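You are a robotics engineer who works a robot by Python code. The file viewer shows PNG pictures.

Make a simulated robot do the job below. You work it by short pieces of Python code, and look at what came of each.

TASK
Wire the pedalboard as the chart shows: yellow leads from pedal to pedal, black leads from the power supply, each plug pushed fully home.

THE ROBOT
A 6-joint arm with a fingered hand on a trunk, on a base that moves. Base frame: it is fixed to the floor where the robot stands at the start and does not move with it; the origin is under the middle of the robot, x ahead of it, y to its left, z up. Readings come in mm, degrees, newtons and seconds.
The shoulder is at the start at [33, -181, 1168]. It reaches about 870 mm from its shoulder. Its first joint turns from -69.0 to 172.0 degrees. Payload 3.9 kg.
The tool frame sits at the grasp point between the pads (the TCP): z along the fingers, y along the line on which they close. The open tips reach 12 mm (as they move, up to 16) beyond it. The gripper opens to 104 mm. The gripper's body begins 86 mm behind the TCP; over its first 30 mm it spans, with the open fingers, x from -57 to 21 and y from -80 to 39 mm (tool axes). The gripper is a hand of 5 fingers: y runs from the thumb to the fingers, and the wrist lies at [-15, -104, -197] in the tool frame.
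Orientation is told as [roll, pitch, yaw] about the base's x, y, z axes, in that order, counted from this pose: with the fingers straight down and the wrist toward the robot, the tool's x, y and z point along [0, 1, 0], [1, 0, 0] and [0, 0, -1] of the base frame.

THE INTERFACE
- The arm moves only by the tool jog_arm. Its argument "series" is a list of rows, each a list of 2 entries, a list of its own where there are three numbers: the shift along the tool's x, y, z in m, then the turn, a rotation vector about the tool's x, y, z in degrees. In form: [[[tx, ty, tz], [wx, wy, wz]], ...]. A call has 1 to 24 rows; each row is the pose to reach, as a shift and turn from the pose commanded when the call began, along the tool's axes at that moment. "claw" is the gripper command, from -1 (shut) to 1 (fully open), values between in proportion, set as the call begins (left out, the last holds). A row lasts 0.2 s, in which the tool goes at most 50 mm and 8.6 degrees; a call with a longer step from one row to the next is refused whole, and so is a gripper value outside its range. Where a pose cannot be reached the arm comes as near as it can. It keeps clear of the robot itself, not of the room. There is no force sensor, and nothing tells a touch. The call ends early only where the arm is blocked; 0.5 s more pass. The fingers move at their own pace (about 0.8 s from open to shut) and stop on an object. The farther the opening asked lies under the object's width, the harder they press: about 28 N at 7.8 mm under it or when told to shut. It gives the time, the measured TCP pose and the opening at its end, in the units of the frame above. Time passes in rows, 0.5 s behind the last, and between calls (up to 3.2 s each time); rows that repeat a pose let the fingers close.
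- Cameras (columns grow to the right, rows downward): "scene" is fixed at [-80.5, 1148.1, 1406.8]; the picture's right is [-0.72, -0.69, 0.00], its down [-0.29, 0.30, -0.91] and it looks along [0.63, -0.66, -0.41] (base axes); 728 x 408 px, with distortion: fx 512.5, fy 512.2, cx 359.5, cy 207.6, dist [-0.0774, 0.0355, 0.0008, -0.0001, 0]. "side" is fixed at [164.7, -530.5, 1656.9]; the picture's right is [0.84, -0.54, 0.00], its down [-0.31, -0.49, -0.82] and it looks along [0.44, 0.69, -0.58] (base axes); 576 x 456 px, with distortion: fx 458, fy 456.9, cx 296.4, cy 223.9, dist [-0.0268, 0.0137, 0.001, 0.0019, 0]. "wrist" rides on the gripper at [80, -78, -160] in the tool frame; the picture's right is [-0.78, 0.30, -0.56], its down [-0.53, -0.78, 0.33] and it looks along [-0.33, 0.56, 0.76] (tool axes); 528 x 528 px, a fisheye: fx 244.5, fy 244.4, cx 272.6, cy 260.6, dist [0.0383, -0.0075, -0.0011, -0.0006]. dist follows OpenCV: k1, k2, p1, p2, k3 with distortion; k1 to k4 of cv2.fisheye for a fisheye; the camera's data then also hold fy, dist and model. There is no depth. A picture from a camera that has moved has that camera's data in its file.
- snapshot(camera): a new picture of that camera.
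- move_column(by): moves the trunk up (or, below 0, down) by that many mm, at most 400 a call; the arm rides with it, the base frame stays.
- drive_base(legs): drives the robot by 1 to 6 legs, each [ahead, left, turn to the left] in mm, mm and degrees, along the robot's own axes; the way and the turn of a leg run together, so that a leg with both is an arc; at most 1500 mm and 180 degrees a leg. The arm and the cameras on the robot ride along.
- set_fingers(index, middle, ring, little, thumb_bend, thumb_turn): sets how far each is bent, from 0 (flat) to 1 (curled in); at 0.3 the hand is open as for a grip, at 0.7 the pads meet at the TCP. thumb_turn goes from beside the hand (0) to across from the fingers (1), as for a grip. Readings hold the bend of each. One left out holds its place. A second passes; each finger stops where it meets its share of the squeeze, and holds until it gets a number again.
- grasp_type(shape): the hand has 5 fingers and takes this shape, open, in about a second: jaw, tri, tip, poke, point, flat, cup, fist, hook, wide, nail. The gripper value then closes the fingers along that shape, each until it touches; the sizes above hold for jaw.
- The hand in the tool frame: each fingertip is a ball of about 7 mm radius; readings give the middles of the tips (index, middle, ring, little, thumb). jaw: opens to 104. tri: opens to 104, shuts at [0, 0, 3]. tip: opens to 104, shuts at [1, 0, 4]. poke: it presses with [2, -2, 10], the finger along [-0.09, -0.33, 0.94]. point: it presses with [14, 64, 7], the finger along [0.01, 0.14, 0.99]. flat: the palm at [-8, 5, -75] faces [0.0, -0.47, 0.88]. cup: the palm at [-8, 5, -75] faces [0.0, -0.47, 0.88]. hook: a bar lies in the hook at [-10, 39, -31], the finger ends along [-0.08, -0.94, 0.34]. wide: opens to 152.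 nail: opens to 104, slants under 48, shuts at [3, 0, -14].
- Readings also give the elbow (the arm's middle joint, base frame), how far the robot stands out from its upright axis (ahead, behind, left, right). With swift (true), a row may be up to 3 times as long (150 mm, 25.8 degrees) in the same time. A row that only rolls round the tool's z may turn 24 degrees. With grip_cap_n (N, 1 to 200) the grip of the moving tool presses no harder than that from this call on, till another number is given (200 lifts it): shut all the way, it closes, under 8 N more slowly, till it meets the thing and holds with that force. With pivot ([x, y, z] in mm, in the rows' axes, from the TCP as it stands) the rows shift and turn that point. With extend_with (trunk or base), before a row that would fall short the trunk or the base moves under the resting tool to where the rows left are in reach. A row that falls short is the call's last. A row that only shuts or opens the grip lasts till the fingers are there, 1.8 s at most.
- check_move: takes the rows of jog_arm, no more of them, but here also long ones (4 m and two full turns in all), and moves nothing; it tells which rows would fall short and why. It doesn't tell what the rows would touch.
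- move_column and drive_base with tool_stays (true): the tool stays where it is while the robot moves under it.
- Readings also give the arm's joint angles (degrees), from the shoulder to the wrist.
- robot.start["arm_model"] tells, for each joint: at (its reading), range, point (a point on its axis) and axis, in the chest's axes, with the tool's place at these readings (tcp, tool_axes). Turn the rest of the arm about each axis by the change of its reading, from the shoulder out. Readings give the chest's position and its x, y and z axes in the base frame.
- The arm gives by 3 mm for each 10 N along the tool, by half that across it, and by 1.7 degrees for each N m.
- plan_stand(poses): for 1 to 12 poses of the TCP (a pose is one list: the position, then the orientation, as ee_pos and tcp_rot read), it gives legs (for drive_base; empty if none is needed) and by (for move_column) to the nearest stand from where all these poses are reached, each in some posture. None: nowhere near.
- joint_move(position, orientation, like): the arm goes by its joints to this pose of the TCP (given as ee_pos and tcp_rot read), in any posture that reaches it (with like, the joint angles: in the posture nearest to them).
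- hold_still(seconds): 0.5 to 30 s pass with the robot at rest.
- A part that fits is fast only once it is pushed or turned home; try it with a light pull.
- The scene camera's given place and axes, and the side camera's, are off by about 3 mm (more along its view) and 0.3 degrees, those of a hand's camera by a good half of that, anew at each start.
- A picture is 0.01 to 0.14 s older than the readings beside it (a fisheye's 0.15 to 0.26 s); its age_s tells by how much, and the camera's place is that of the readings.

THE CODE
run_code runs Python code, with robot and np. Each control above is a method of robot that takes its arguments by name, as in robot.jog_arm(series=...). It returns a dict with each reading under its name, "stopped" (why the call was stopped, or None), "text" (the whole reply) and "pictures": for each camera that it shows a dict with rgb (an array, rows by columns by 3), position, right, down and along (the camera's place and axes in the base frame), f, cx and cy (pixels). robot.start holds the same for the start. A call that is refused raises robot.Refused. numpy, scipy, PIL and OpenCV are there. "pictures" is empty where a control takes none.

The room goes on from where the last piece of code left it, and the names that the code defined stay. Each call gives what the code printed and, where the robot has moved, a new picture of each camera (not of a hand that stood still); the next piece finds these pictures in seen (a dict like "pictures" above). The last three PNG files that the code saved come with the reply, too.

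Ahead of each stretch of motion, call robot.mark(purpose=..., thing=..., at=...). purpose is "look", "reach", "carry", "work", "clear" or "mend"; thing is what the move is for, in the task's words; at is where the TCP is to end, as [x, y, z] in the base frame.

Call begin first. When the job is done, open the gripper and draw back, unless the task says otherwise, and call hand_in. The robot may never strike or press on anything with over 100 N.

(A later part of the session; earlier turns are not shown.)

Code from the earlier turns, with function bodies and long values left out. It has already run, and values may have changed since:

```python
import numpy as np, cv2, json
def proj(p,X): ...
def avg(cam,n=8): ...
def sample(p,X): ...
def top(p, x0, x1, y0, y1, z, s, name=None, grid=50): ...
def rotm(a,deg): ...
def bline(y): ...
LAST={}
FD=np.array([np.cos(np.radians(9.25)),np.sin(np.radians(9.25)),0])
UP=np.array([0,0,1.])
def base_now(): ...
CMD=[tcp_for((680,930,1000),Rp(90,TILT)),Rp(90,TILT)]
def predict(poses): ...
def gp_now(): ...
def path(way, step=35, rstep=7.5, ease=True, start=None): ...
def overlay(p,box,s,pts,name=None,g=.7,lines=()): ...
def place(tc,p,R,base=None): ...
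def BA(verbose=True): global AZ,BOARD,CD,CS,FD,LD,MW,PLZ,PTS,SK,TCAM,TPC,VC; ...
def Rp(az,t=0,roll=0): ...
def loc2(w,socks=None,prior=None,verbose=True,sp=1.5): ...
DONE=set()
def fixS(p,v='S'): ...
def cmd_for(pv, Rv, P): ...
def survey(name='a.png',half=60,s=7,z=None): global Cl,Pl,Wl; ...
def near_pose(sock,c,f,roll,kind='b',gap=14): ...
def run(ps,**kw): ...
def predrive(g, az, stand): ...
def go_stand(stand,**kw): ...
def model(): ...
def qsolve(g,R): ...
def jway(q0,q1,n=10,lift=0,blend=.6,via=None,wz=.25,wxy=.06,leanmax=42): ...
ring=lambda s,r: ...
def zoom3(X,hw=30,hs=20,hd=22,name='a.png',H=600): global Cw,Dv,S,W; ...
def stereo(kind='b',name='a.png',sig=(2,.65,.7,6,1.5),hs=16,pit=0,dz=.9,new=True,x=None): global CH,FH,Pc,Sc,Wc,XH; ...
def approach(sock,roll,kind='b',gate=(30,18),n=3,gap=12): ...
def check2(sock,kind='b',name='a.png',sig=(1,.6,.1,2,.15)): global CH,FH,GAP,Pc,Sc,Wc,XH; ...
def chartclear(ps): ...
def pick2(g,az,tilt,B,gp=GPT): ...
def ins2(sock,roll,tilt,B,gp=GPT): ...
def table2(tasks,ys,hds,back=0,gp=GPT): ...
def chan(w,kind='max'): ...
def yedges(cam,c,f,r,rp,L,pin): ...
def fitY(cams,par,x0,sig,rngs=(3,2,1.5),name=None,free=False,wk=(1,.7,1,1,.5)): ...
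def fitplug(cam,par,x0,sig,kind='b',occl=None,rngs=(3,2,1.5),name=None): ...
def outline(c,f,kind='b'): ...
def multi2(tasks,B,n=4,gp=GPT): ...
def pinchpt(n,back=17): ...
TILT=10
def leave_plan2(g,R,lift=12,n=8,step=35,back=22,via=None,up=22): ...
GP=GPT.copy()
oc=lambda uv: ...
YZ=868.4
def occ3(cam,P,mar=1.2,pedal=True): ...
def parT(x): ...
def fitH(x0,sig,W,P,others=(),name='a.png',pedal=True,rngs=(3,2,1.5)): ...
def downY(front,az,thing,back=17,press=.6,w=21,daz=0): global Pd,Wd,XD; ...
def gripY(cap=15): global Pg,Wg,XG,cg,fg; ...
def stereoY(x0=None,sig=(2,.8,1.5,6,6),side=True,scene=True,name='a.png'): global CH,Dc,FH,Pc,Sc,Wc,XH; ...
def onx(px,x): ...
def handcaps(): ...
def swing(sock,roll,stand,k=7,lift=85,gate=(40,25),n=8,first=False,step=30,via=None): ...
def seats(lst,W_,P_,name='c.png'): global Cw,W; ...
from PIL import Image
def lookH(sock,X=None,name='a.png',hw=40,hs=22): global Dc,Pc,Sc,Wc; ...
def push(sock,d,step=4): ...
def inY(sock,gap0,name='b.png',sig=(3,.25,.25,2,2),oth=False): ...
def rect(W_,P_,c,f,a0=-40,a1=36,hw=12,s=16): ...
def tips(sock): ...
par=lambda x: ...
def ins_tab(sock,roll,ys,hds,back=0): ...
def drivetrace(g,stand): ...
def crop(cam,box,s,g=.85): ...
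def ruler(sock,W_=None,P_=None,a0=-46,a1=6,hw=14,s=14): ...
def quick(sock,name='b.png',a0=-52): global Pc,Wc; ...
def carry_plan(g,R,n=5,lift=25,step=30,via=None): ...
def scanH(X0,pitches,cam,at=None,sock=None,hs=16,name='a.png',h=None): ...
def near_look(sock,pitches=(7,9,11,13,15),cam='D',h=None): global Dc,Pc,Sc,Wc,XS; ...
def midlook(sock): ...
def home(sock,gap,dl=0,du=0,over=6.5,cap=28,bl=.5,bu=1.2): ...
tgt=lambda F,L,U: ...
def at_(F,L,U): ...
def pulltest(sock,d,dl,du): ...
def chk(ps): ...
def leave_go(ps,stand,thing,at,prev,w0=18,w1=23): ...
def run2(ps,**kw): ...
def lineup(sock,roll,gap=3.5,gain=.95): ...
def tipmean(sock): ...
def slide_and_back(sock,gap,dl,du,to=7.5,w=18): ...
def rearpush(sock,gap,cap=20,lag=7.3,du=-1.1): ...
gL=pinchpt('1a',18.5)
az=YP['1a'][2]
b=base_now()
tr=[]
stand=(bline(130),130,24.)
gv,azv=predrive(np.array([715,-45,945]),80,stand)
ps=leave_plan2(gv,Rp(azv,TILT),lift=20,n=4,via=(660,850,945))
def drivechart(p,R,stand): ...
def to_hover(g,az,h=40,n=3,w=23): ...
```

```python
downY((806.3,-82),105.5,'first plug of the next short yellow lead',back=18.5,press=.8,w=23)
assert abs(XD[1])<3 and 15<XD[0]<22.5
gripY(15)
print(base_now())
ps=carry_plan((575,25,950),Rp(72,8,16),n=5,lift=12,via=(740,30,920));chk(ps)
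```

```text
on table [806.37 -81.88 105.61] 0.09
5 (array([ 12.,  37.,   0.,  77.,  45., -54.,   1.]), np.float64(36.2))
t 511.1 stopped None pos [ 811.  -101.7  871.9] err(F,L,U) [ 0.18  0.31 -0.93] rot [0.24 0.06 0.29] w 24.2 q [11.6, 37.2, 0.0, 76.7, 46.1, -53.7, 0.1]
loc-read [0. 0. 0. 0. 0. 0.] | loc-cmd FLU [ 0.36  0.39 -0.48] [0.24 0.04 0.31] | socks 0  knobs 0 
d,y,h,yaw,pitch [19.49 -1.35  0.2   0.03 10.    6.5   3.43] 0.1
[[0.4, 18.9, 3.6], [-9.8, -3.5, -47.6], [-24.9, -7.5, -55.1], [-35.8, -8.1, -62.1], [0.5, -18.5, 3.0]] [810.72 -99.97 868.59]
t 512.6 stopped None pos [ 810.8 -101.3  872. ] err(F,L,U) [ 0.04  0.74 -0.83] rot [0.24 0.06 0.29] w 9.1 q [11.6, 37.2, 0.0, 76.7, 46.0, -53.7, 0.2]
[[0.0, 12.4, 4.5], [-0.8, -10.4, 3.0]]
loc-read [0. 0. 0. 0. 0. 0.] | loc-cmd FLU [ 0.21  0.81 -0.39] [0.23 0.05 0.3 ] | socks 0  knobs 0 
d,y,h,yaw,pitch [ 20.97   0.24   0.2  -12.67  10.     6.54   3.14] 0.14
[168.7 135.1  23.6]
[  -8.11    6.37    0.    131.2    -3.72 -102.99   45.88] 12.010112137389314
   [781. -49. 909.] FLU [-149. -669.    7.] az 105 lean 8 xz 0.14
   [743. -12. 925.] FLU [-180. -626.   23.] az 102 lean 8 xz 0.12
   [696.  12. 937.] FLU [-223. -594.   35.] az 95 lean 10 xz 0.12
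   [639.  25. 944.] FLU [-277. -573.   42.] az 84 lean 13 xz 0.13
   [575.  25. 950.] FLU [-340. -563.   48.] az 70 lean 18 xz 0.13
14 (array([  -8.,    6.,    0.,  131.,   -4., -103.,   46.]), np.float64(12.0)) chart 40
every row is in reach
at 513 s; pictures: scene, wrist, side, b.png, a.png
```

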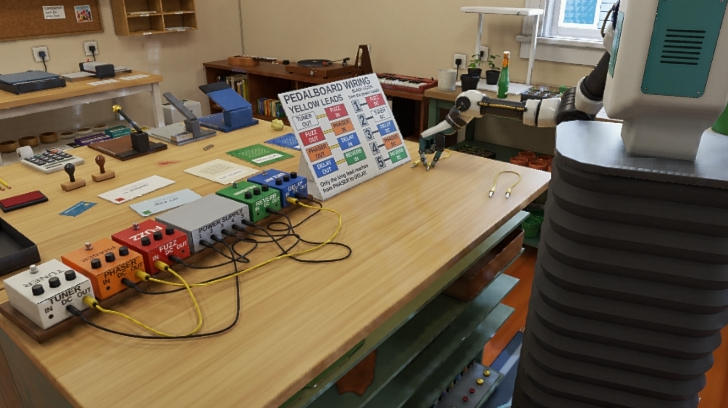

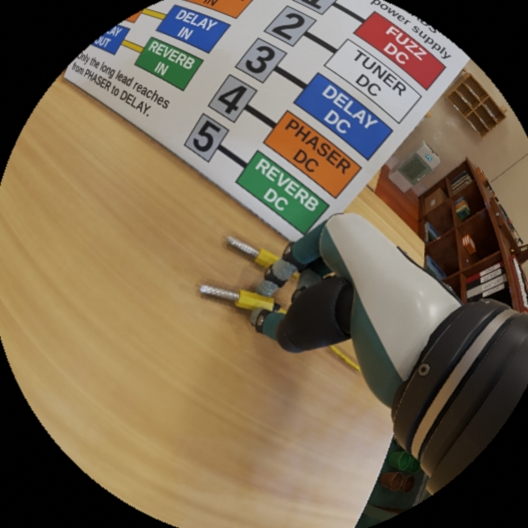

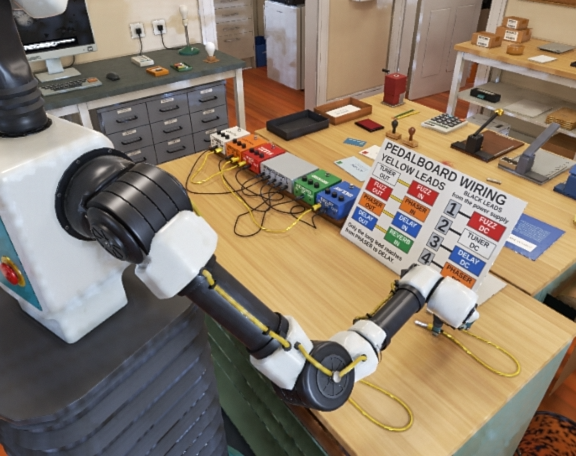

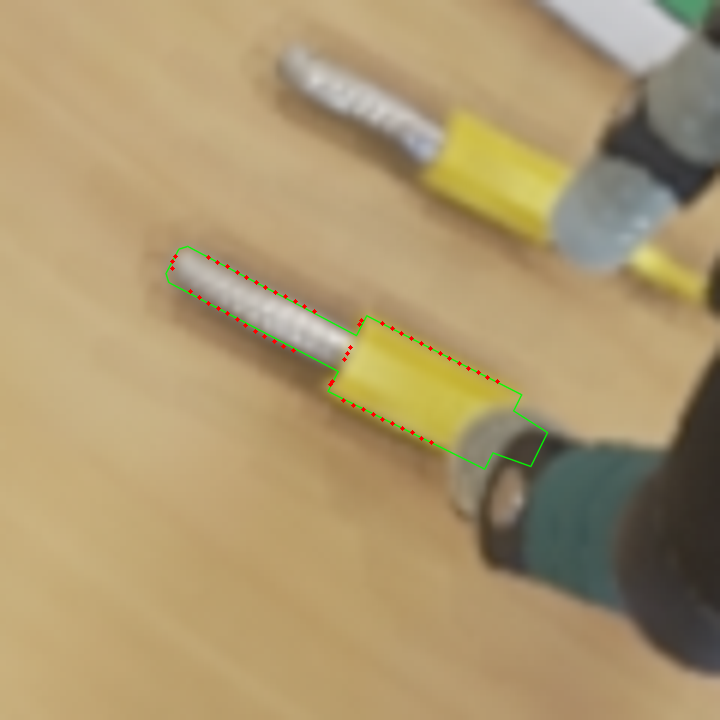

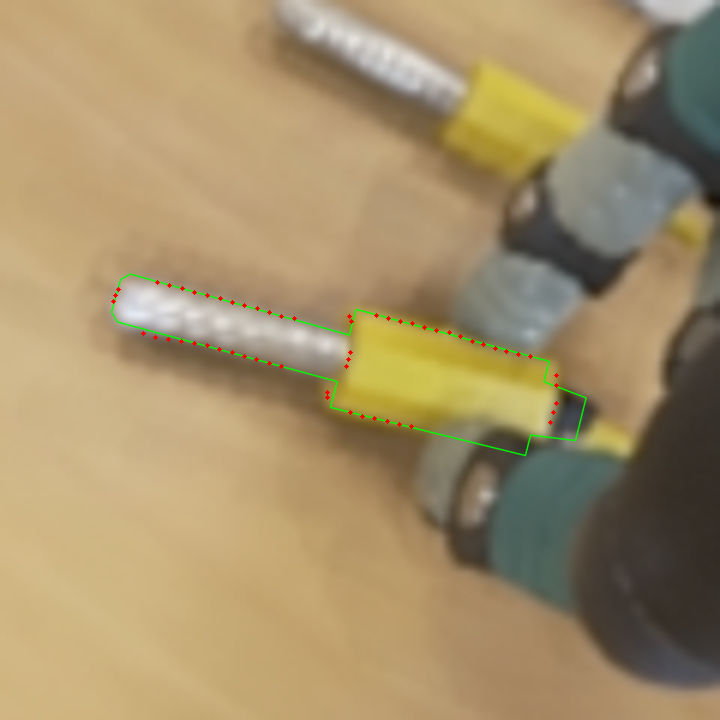

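```python
stand=(bline(885),885,23.6)
at=near_pose('F_out',*parT([20,0,1,-3,12]),5,'y',10);at=at[0]-at[1]@GP
robot.mark(purpose='carry',thing='first plug of the short yellow lead to F_out',at=[float(v) for v in at])
run(ps);print(np.array(LAST['fingertips'])[[0,4]].tolist())
go_stand(stand)
Dc=fixS(avg('side',8),'D');im=top(Dc,380,950,-300,1050,866,1.1,'a.png',grid=100)
Wc=avg('wrist',6);Pc=loc2(Wc);print(np.array(LAST['fingertips'])[[0,4]].tolist())
XH,CH,FH=fitH([20.5,0,1.2,-5,12],(2,.8,.05,10,.05),Wc,Pc,name='b.png',rngs=(5,3,2,1.5))
```

```text
14 (array([  -8.,    6.,    0.,  131.,   -4., -103.,   46.]), np.float64(12.0))
t 516.4 stopped None pos [573.7  24.7 952.4] err(F,L,U) [-1.56  1.77 -1.27] rot [0.34 0.1  0.02] w 9.6 q [-7.8, 6.7, 0.0, 131.1, -3.0, -103.2, 46.1]
[[0.8, 10.6, 3.8], [0.1, -10.4, 3.4]]
{'time': 520.4, 'stopped': None, 'ee_pos': [508.8, 789.8, 955.3], 'tcp_rot': [8.1, 16.2, -17.9], 'width': 9.5, 'joint angles': [-7.5, 7.1, 0.0, 131.3, -2.5, -103.8, 46.3], 'robot x, y, heading': [103.0, 894.8, 23.7]}
cmd-read [ 0.41 -2.06 -0.54]
loc-read [ 0.33 -1.73  0.11 -0.01 -0.01 -0.07] | loc-cmd FLU [0.07 0.05 1.18] [ 0.11  0.09 -0.08] | socks 1 0.01 knobs 0 
[[0.8, 10.6, 3.8], [0.1, -10.4, 3.4]]
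d,y,h,yaw,pitch [19.48  2.48  1.19 -4.25 12.    4.67  2.66] 0.25
at 520 s; pictures: scene, wrist, side, a.png, b.png
```

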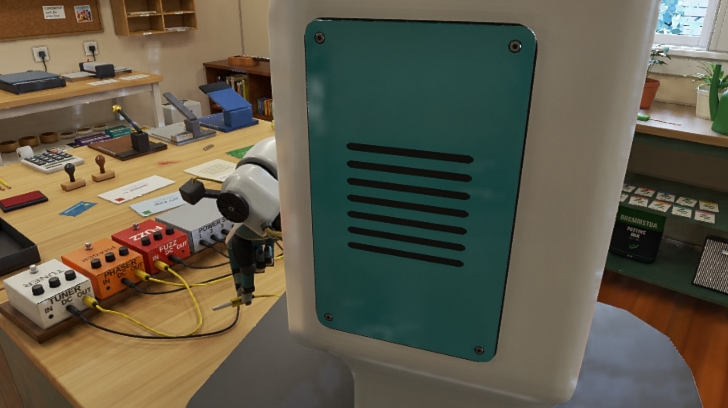

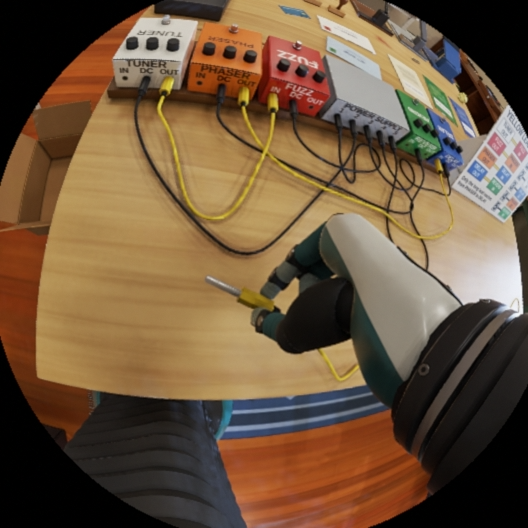

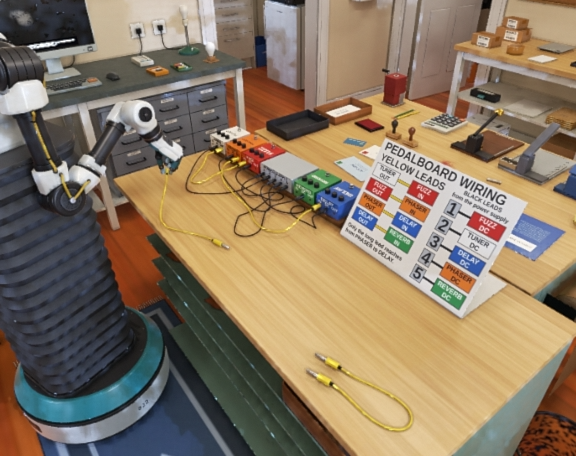

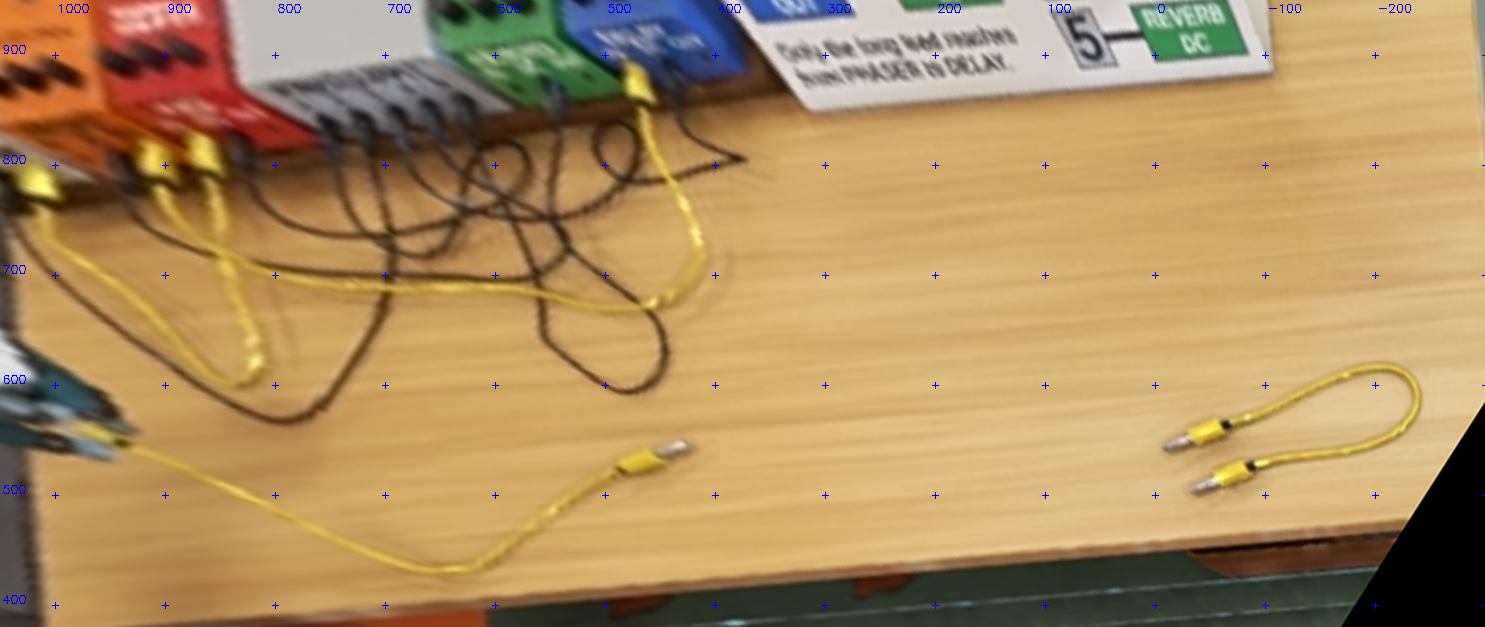

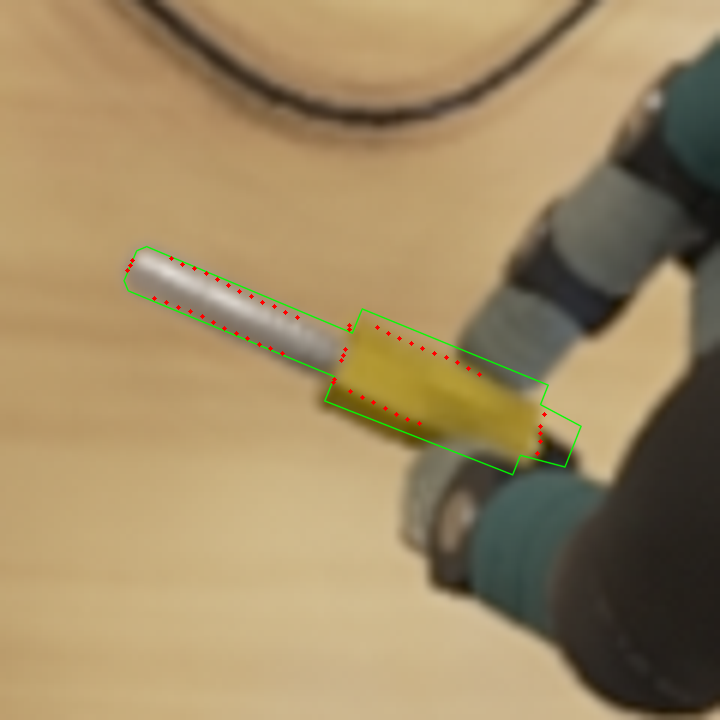

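```python
Sc=fixS(avg('scene',10))
XH,CH,FH=fitH([20.5,-1.2,1.2,0,11],(2,.6,1,5,6),Wc,Pc,[(Sc,1)],name='b.png',rngs=(2,1.5,1.2))
```

```text
d,y,h,yaw,pitch [19.9  -0.06  1.32 -1.89  8.16  6.6   2.55] 0.2
at 520 s; pictures: b.png
```

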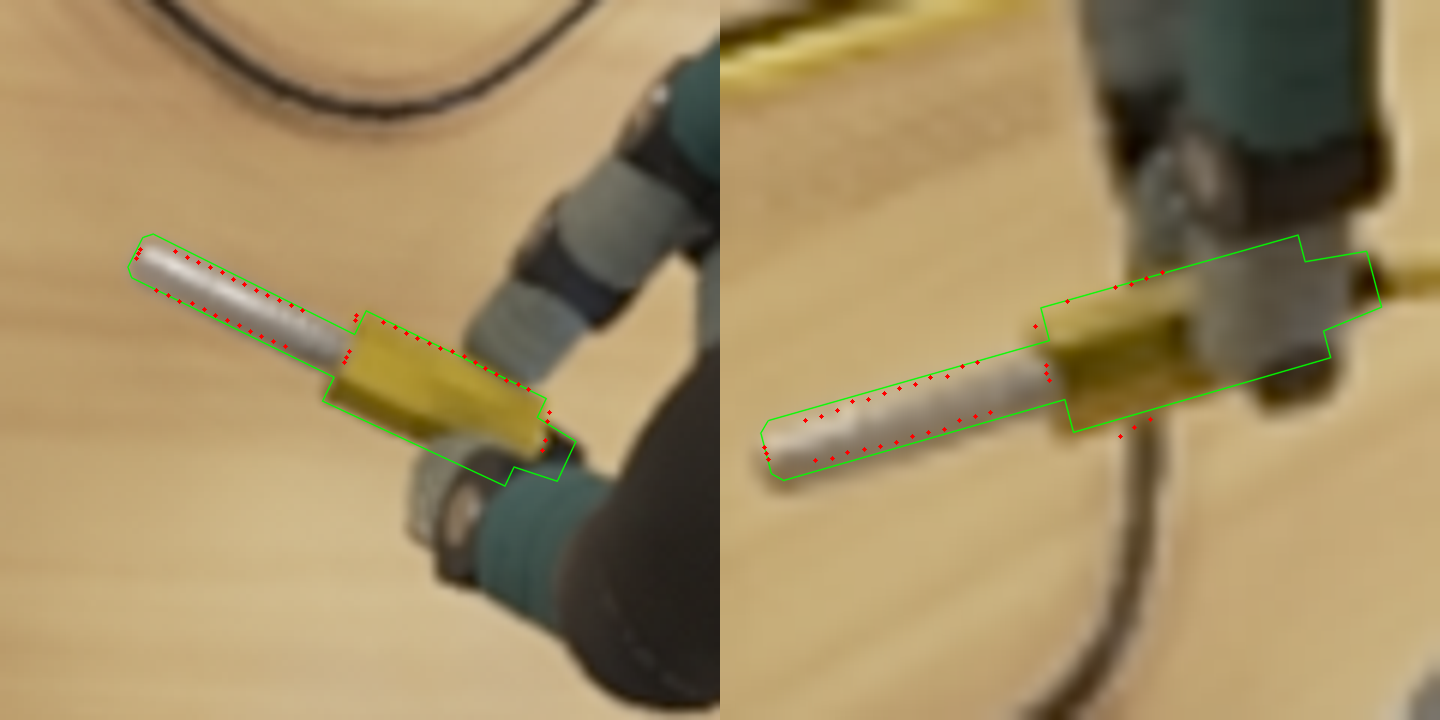

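```python
XH=np.array([20,-.5,1.5,-2,9.5]);CH,FH=parT(XH);cg,fg=CH,FH
ps=approach('F_out',5,kind='y',gate=(22,22),n=5,gap=9);assert chk(ps) and predict(ps)[1]>3
robot.mark(purpose='carry',thing='first plug of the short yellow lead to F_out',at=[float(v) for v in ps[-1][0]])
run(ps);near_look('F_out',pitches=(6,8,10,12,14))
```

```text
[559. 781. 945.] FLU [-234.  186.   44.] az 56 lean 16 xz 0.12
   [607. 769. 940.] FLU [-188.  166.   38.] az 43 lean 14 xz 0.11
   [651. 755. 935.] FLU [-147.  146.   33.] az 30 lean 12 xz 0.11
   [690. 741. 929.] FLU [-111.  126.   28.] az 18 lean 11 xz 0.13
   [723. 727. 925.] FLU [-81. 106.  23.] az 6 lean 11 xz 0.16
   [745. 731. 903.] FLU [-59. 106.   1.] az 6 lean 11 xz 0.16
(array([ 31.,   9.,   0.,  64., -25., -93., 103.]), np.float64(11.4)) [(array([ 40.91,   9.15,   0.  ,  46.36, -26.19, -85.95, 105.37]), np.float64(29.054909996638216))]
every row is in reach
11 (array([ 31.,   9.,   0.,  64., -25., -93., 103.]), np.float64(11.4))
t 523.2 stopped None pos [740.3 731.5 907. ] err(F,L,U) [-2.43  1.9   0.47] rot [ 0.32 -0.13 -0.2 ] w 0.0 q [30.1, 8.7, 0.0, 64.7, -25.6, -93.4, 103.6]
loc-read [ 0.14  0.39  0.17 -0.09 -0.23  0.07] | loc-cmd FLU [-0.76  1.89  1.17] [ 0.22 -0.33 -0.06] | socks 0  knobs 6 0.21
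[[2.8, 2.3, 3.5], [0.1, -6.8, 3.4]]
[19.68 -0.51  1.5  -3.22  6.    6.55  3.1 ] 0.044 tip [-10.2   2.6   4.3] dir [0.9 3.9]
[19.64 -0.52  1.5  -2.34  8.    6.55  3.1 ] 0.05 tip [-10.2   2.    2.5] dir [0.1 1.9]
[19.58 -0.52  1.5  -1.46 10.    6.55  3.1 ] 0.057 tip [-10.2   1.4   0.7] dir [-0.6 -0.2]
[19.51 -0.52  1.5  -0.57 12.    6.55  3.1 ] 0.065 tip [-10.3   0.8  -1.1] dir [-1.2 -2.3]
[19.42 -0.52  1.5   0.31 14.    6.55  3.1 ] 0.074 tip [-10.5   0.2  -2.9] dir [-1.9 -4.3]
at 523 s; pictures: scene, wrist, side, a.png, b.png, c.png
```

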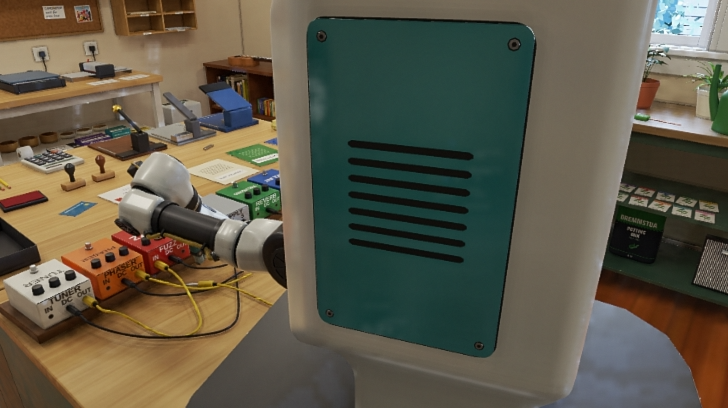

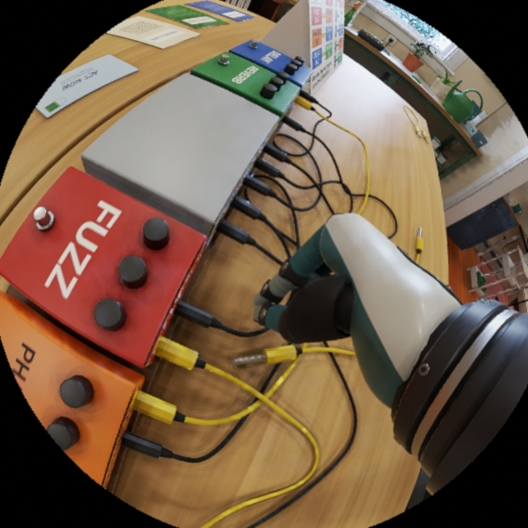

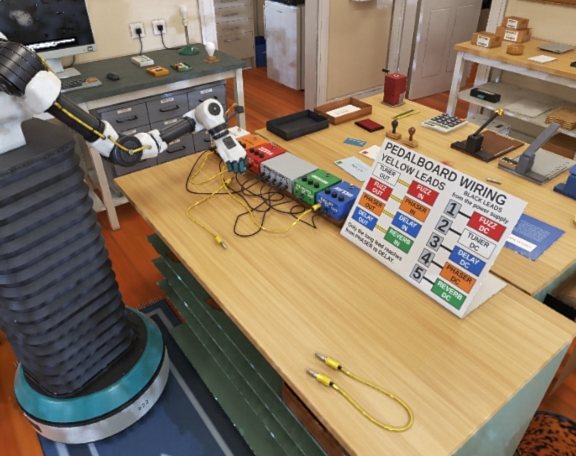

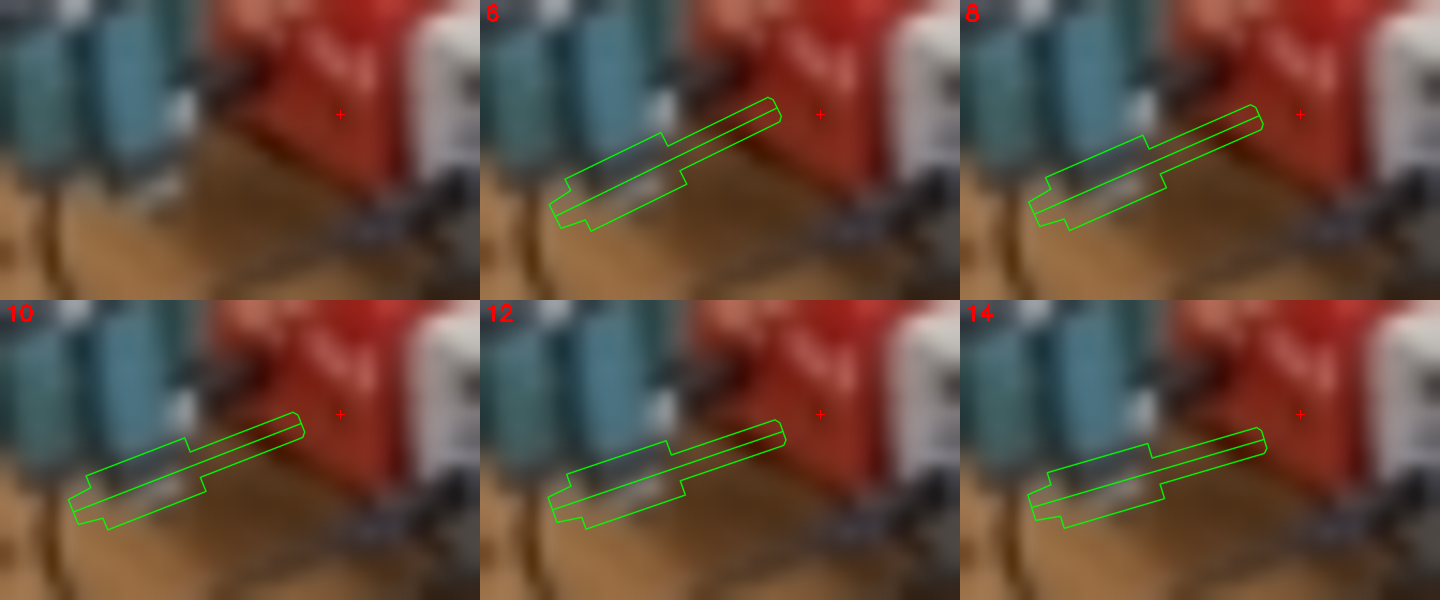

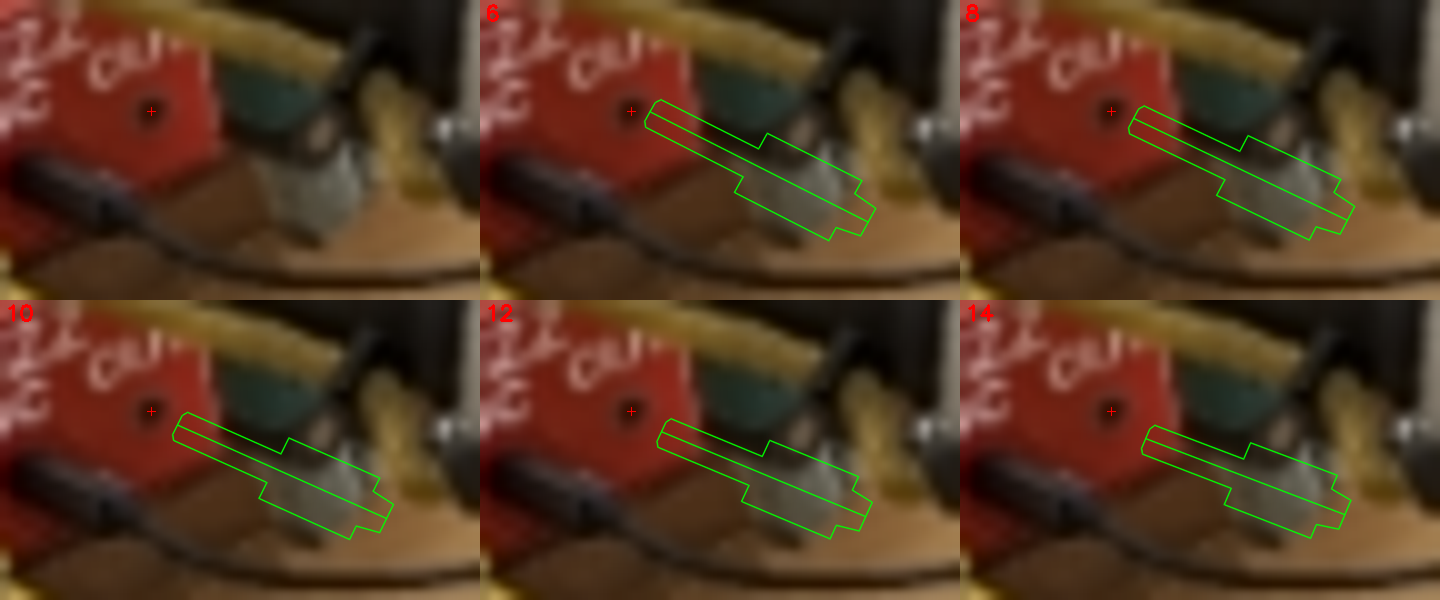

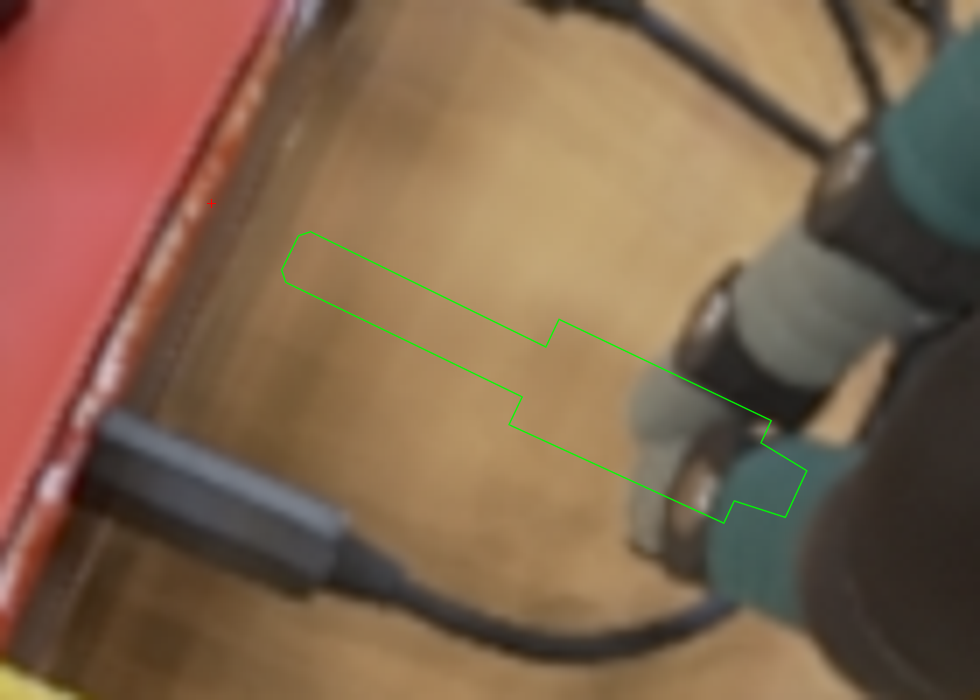

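```python
Cw=place(TCAM,*Pc,Wc)
a=top(Cw,630,800,700,870,872,4.2,grid=10*2);b=top(Sc,630,800,700,870,872,4.2,grid=20);Image.fromarray(np.hstack([a,b])).save('a.png')
a=overlay(Cw,(215,320,335,400),6,[],g=.8);b=overlay(Sc,(175,265,250,315),9.6,[],g=.8);Image.fromarray(np.hstack([a,b])).save('b.png')
top(Dc,380,950,300,1050,866,1.6,'c.png',grid=100)
```

```text
at 523 s; pictures: a.png, b.png, c.png
```

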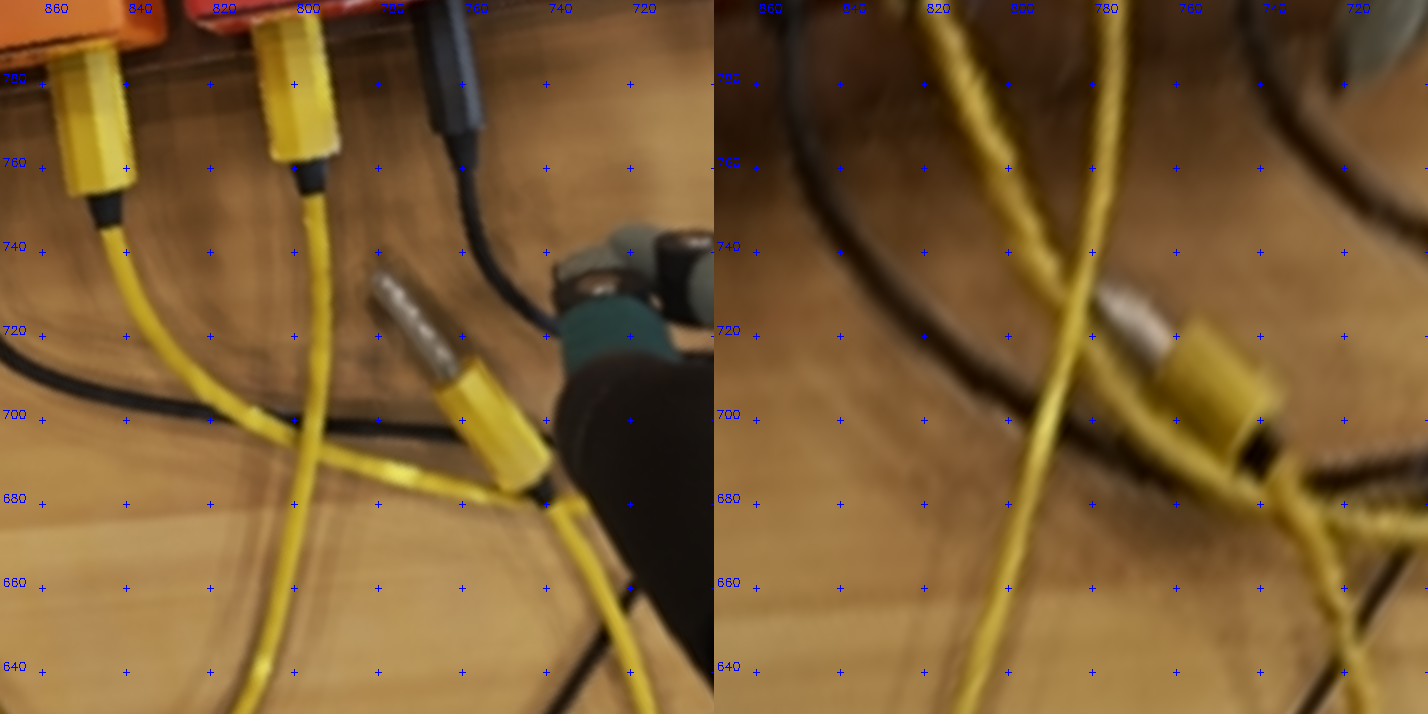

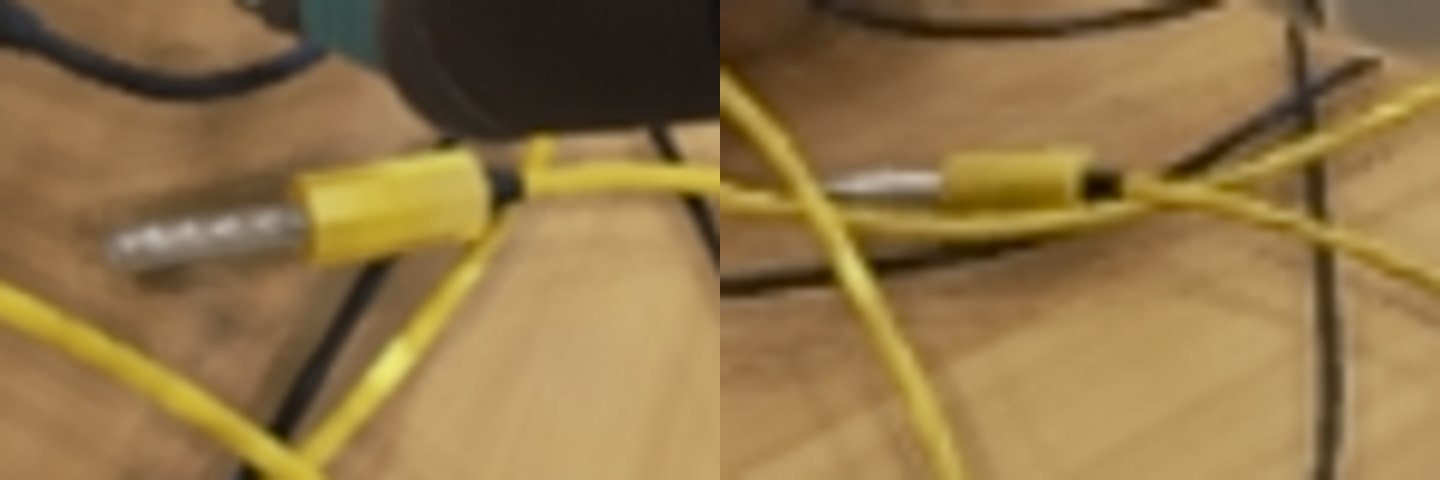

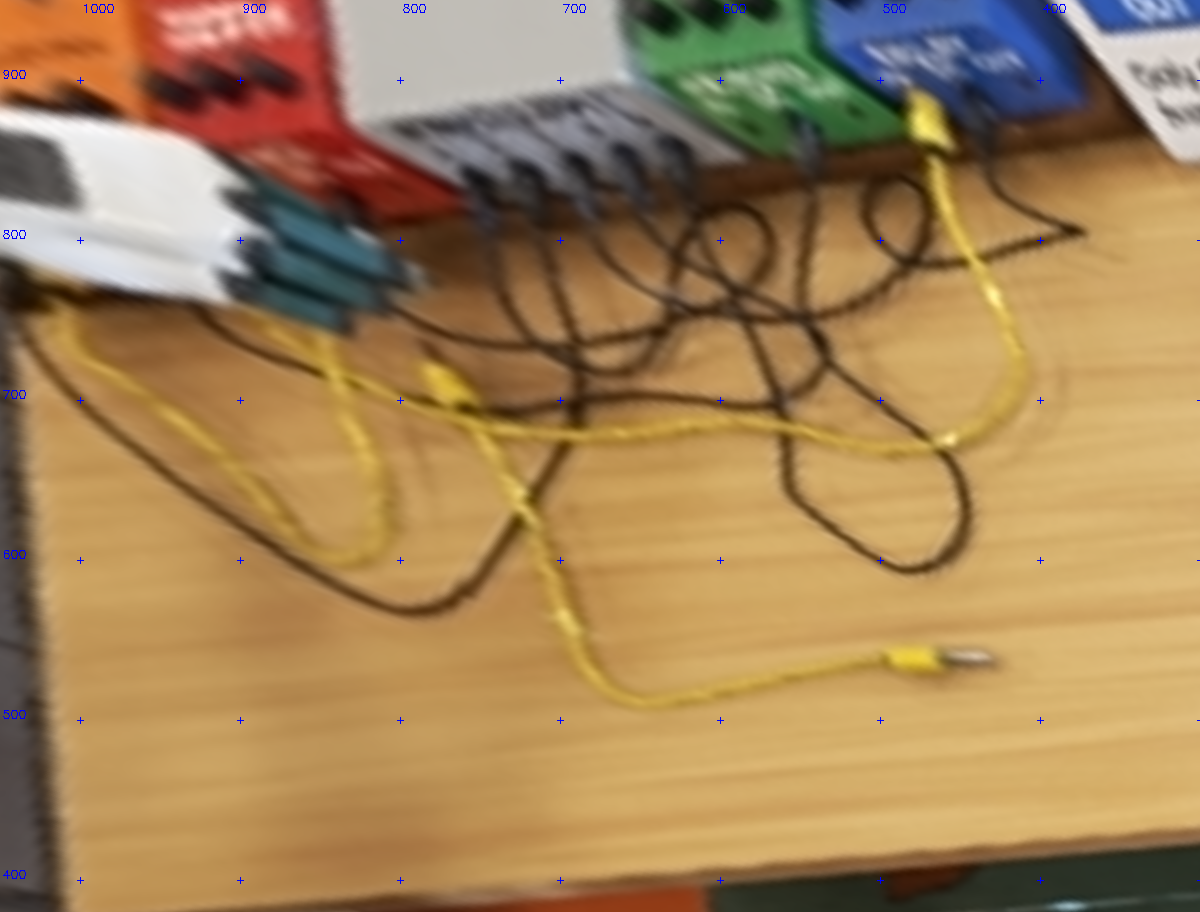

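```python
def dirw(az,p): a,p=np.radians(az),np.radians(p);return np.array([np.cos(a)*np.cos(p),np.sin(a)*np.cos(p),np.sin(p)])
parW=lambda x:(np.array(x[:3]),dirw(x[3],x[4]))
xw,cw,fw,im,e=fitY([(Cw,occ3(Cw,Pc,pedal=False),1),(Sc,occ3(Sc,Pc,pedal=False),1)],parW,[710,761,871,37,-8],(3,3,3,6,6),name='b.png');print(xw,e)
for s in (30,0,-14,-27.5,-34): print(s,cw+s*fw)
# cords: heights from the two cameras
def cordz(pts_top,z0=872):
    for x,y in pts_top:
        d=np.array([x,y,z0])-Cw['position'];best=[]
        for z in np.arange(862,905,1.):
            X=Cw['position']+d*(z-Cw['position'][2])/d[2];v=sample(Sc,X[None,None])[0,0].astype(float);best.append((z,v))
        yl=[(v[0]+v[1])/2-v[2] for z,v in best];dk=[v.sum() for z,v in best]
        zy=best[int(np.argmax(yl))][0];zb=best[int(np.argmin(dk))][0]
        print((x,y),'yellow z',zy,(Cw['position']+d*(zy-Cw['position'][2])/d[2]).round(0),'dark z',zb,(Cw['position']+d*(zb-Cw['position'][2])/d[2]).round(0))
cordz([(730,794.5),(710,795),(700,796),(688,775),(684,760),(698,775),(724,742),(735,755)])
```

```text
[710.75 761.5  872.95  38.27  -1.65   7.62   3.09  27.49  30.21] 0.1809768115381472
30 [734.3  780.08 872.09]
0 [710.75 761.5  872.95]
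-14 [699.77 752.84 873.35]
-27.5 [689.17 744.48 873.74]
-34 [684.07 740.45 873.93]
(730, 794.5) yellow z 876.0 [731. 795. 876.] dark z 892.0 [735. 795. 892.]
(710, 795) yellow z 899.0 [719. 796. 899.] dark z 868.0 [709. 795. 868.]
(700, 796) yellow z 899.0 [711. 796. 899.] dark z 873.0 [700. 796. 873.]
(688, 775) yellow z 880.0 [692. 776. 880.] dark z 875.0 [689. 775. 875.]
(684, 760) yellow z 886.0 [691. 763. 886.] dark z 872.0 [684. 760. 872.]
(698, 775) yellow z 876.0 [700. 775. 876.] dark z 869.0 [697. 775. 869.]
(724, 742) yellow z 862.0 [721. 739. 862.] dark z 895.0 [731. 748. 895.]
(735, 755) yellow z 862.0 [733. 753. 862.] dark z 899.0 [741. 761. 899.]
at 523 s; pictures: b.png
```

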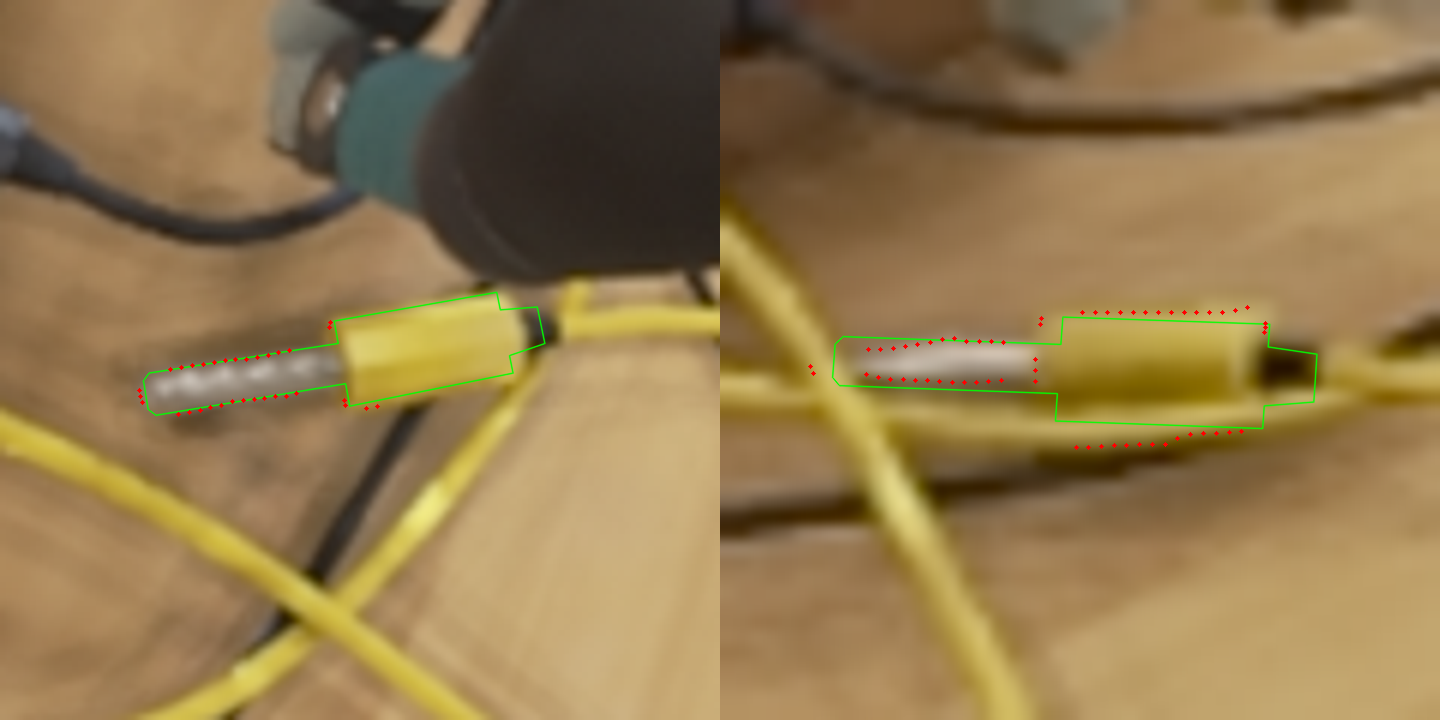

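```python
cw=np.array([710.9,761.6,873.6]);fw=dirw(38.2,-2.3)
R=Rp(38.2,TILT);g=cw-12.5*fw+.5*R[:,1]
g0=gp_now();way=[(g0+UP*12-FD*6,CMD[1]),(g+UP*30,R)];ps=path(way,step=22,rstep=8.3);assert chk(ps);print(predict(ps+[(g-R@GP,R)]))
robot.mark(purpose='mend',thing='regrip the dropped plug of the short yellow lead',at=[float(v) for v in g-R@GP]);run(ps,w=18)
Wc=avg('wrist',6);Pc=loc2(Wc);Cw=place(TCAM,*Pc,Wc);Sc=fixS(avg('scene',8));print(LAST['fingertips'])
xw,cw,fw,im,e=fitY([(Cw,occ3(Cw,Pc,pedal=False),1)],parW,[*cw,38.2,-2.3],(2,2,.05,4,.05),name='b.png');print(xw,e)
g=cw-12.5*fw+.5*R[:,1];ft=np.array(LAST['fingertips'])
circ=lambda c,r:np.array([c+r*np.array([np.cos(t),np.sin(t),0]) for t in np.linspace(0,2*np.pi,25)])
u=proj(Cw,g)[0].round().astype(int)
overlay(Cw,(u[0]-60,u[1]-50,u[0]+60,u[1]+50),8,[],name='a.png',lines=[circ(g-R@GP+R@ft[i],7) for i in (0,4)])
```

```text
every row is in reach
(array([ 14.,   7.,   0.,  82., -27., -78.,  80.]), np.float64(20.2))
6 (array([ 14.,   7.,   0.,  87., -27., -83.,  77.]), np.float64(20.2))
t 525.1 stopped None pos [698.2 753.1 908.9] err(F,L,U) [-1.74  0.95  1.03] rot [ 0.16  0.12 -0.1 ] w 17.3 q [14.1, 7.0, 0.0, 87.6, -26.3, -82.9, 77.1]
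loc-read [-0.42  0.28  0.08 -0.06  0.22 -0.17] | loc-cmd FLU [-0.77  1.17  1.28] [ 0.13  0.34 -0.3 ] | socks 2 0.1 knobs 6 0.1
[[0.7, 15.7, 4.9], [-9.2, -3.8, -46.4], [-25.1, -7.3, -55.5], [-35.7, -8.7, -62.2], [-0.5, -17.0, 3.1]]
[710.4  761.79 873.6   38.65  -2.3    6.52   3.13  27.5   30.2 ] 0.1125835219803101
at 525 s; pictures: scene, wrist, side, b.png, a.png
```

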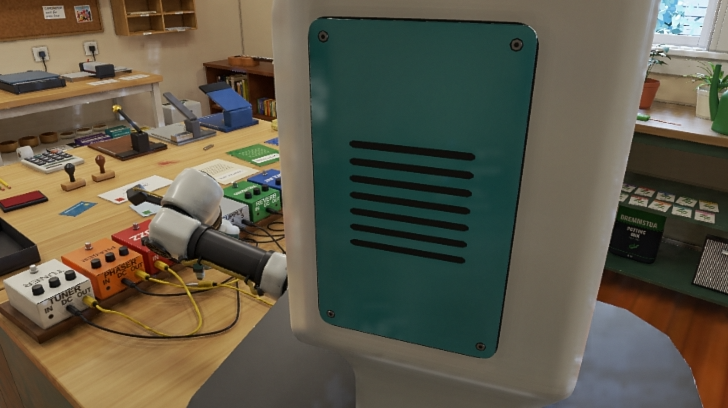

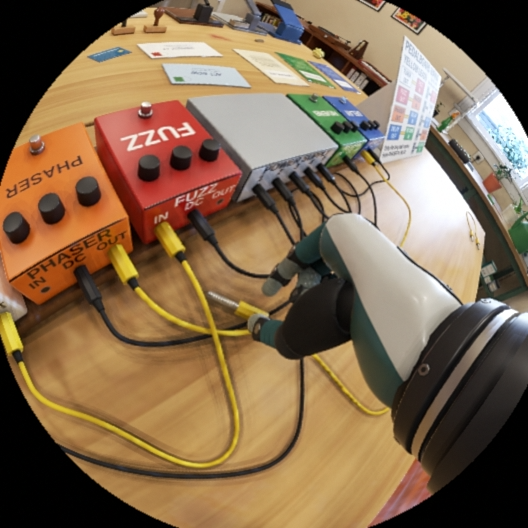

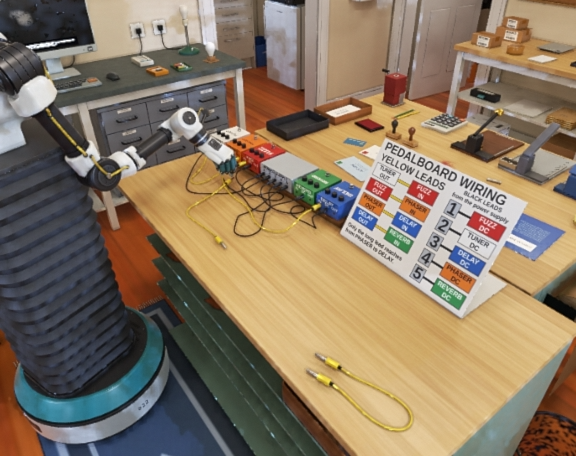

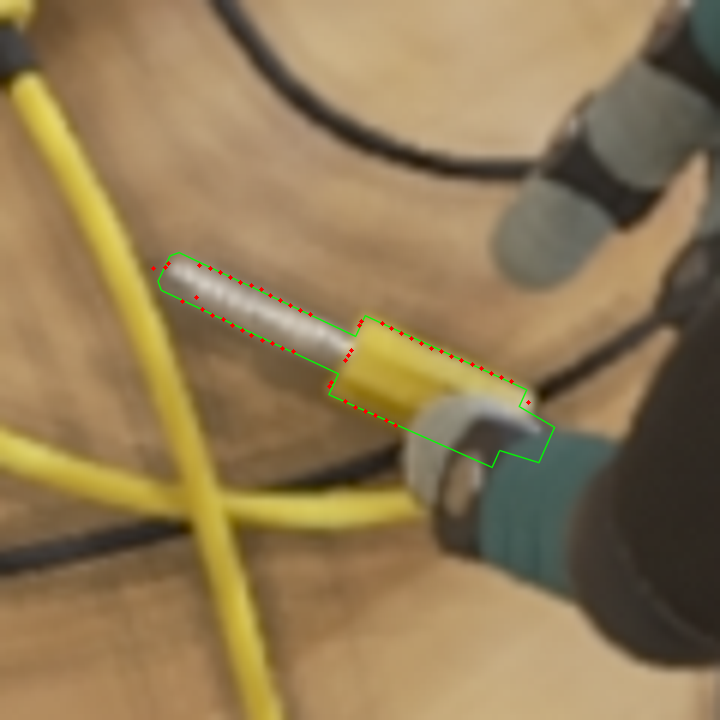

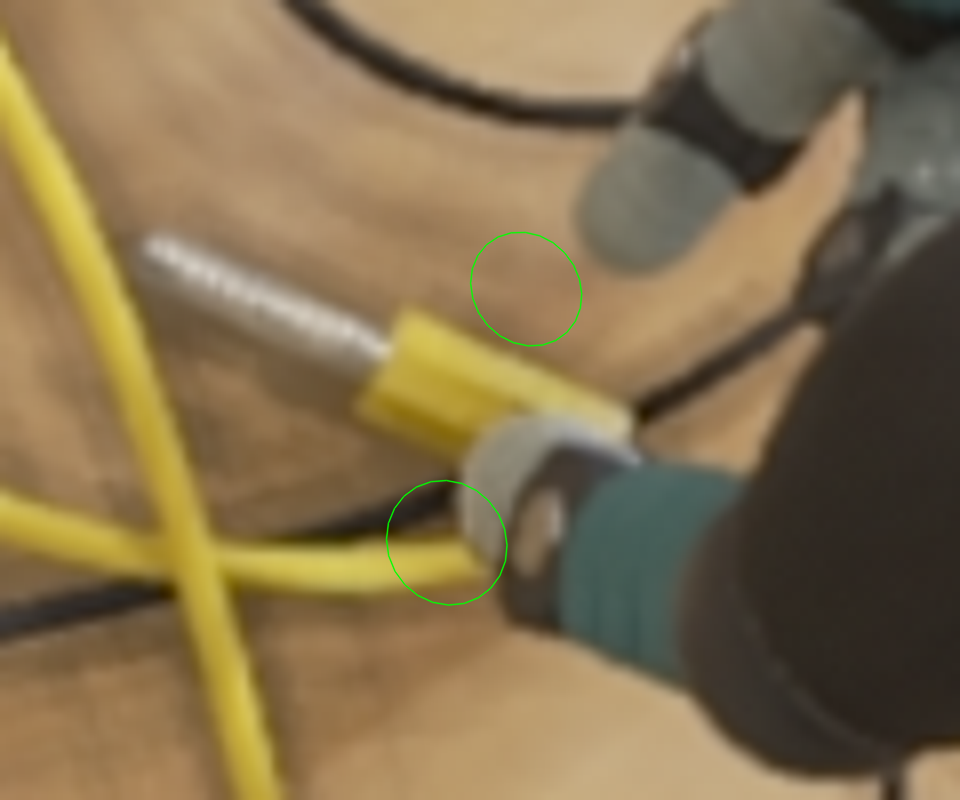

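```python
R=Rp(38.6,TILT);g=cw-11.5*fw+1.8*R[:,1]-UP*1.0
pc,Rc=cmd_for(g-R@GP,R,Pc);ps=[(pc+UP*h,Rc) for h in (19,11,5,0)];run(ps)
Wc=avg('wrist',6);Pc=loc2(Wc);Cw=place(TCAM,*Pc,Wc);Sc=fixS(avg('scene',8));print(LAST['fingertips'])
XH,CH,FH=fitH([11.5,-1.8,-1,0,12.3],(2,2,1,5,2),Wc,Pc,[(Sc,1)],name='b.png',pedal=False)
```

```text
4 (array([ 13.,   7.,   0.,  82., -27., -76.,  80.]), np.float64(29.9))
t 527.0 stopped None pos [700.9 751.8 875.8] err(F,L,U) [-1.16  0.87  0.25] rot [ 0.03  0.14 -0.  ] w 17.3 q [13.2, 6.9, 0.0, 82.3, -27.2, -76.9, 79.5]
loc-read [ 0.17  0.7   0.15 -0.13  0.26 -0.05] | loc-cmd FLU [-0.61  1.05  1.52] [-0.11  0.41 -0.1 ] | socks 2 0.08 knobs 5 0.14
[[0.7, 15.7, 4.9], [-9.2, -3.8, -46.4], [-25.1, -7.3, -55.5], [-35.7, -8.7, -62.2], [-0.5, -17.0, 3.1]]
d,y,h,yaw,pitch [11.67 -1.84 -0.11  0.43 12.23  5.37  3.25] 0.39
at 527 s; pictures: scene, wrist, side, b.png
```

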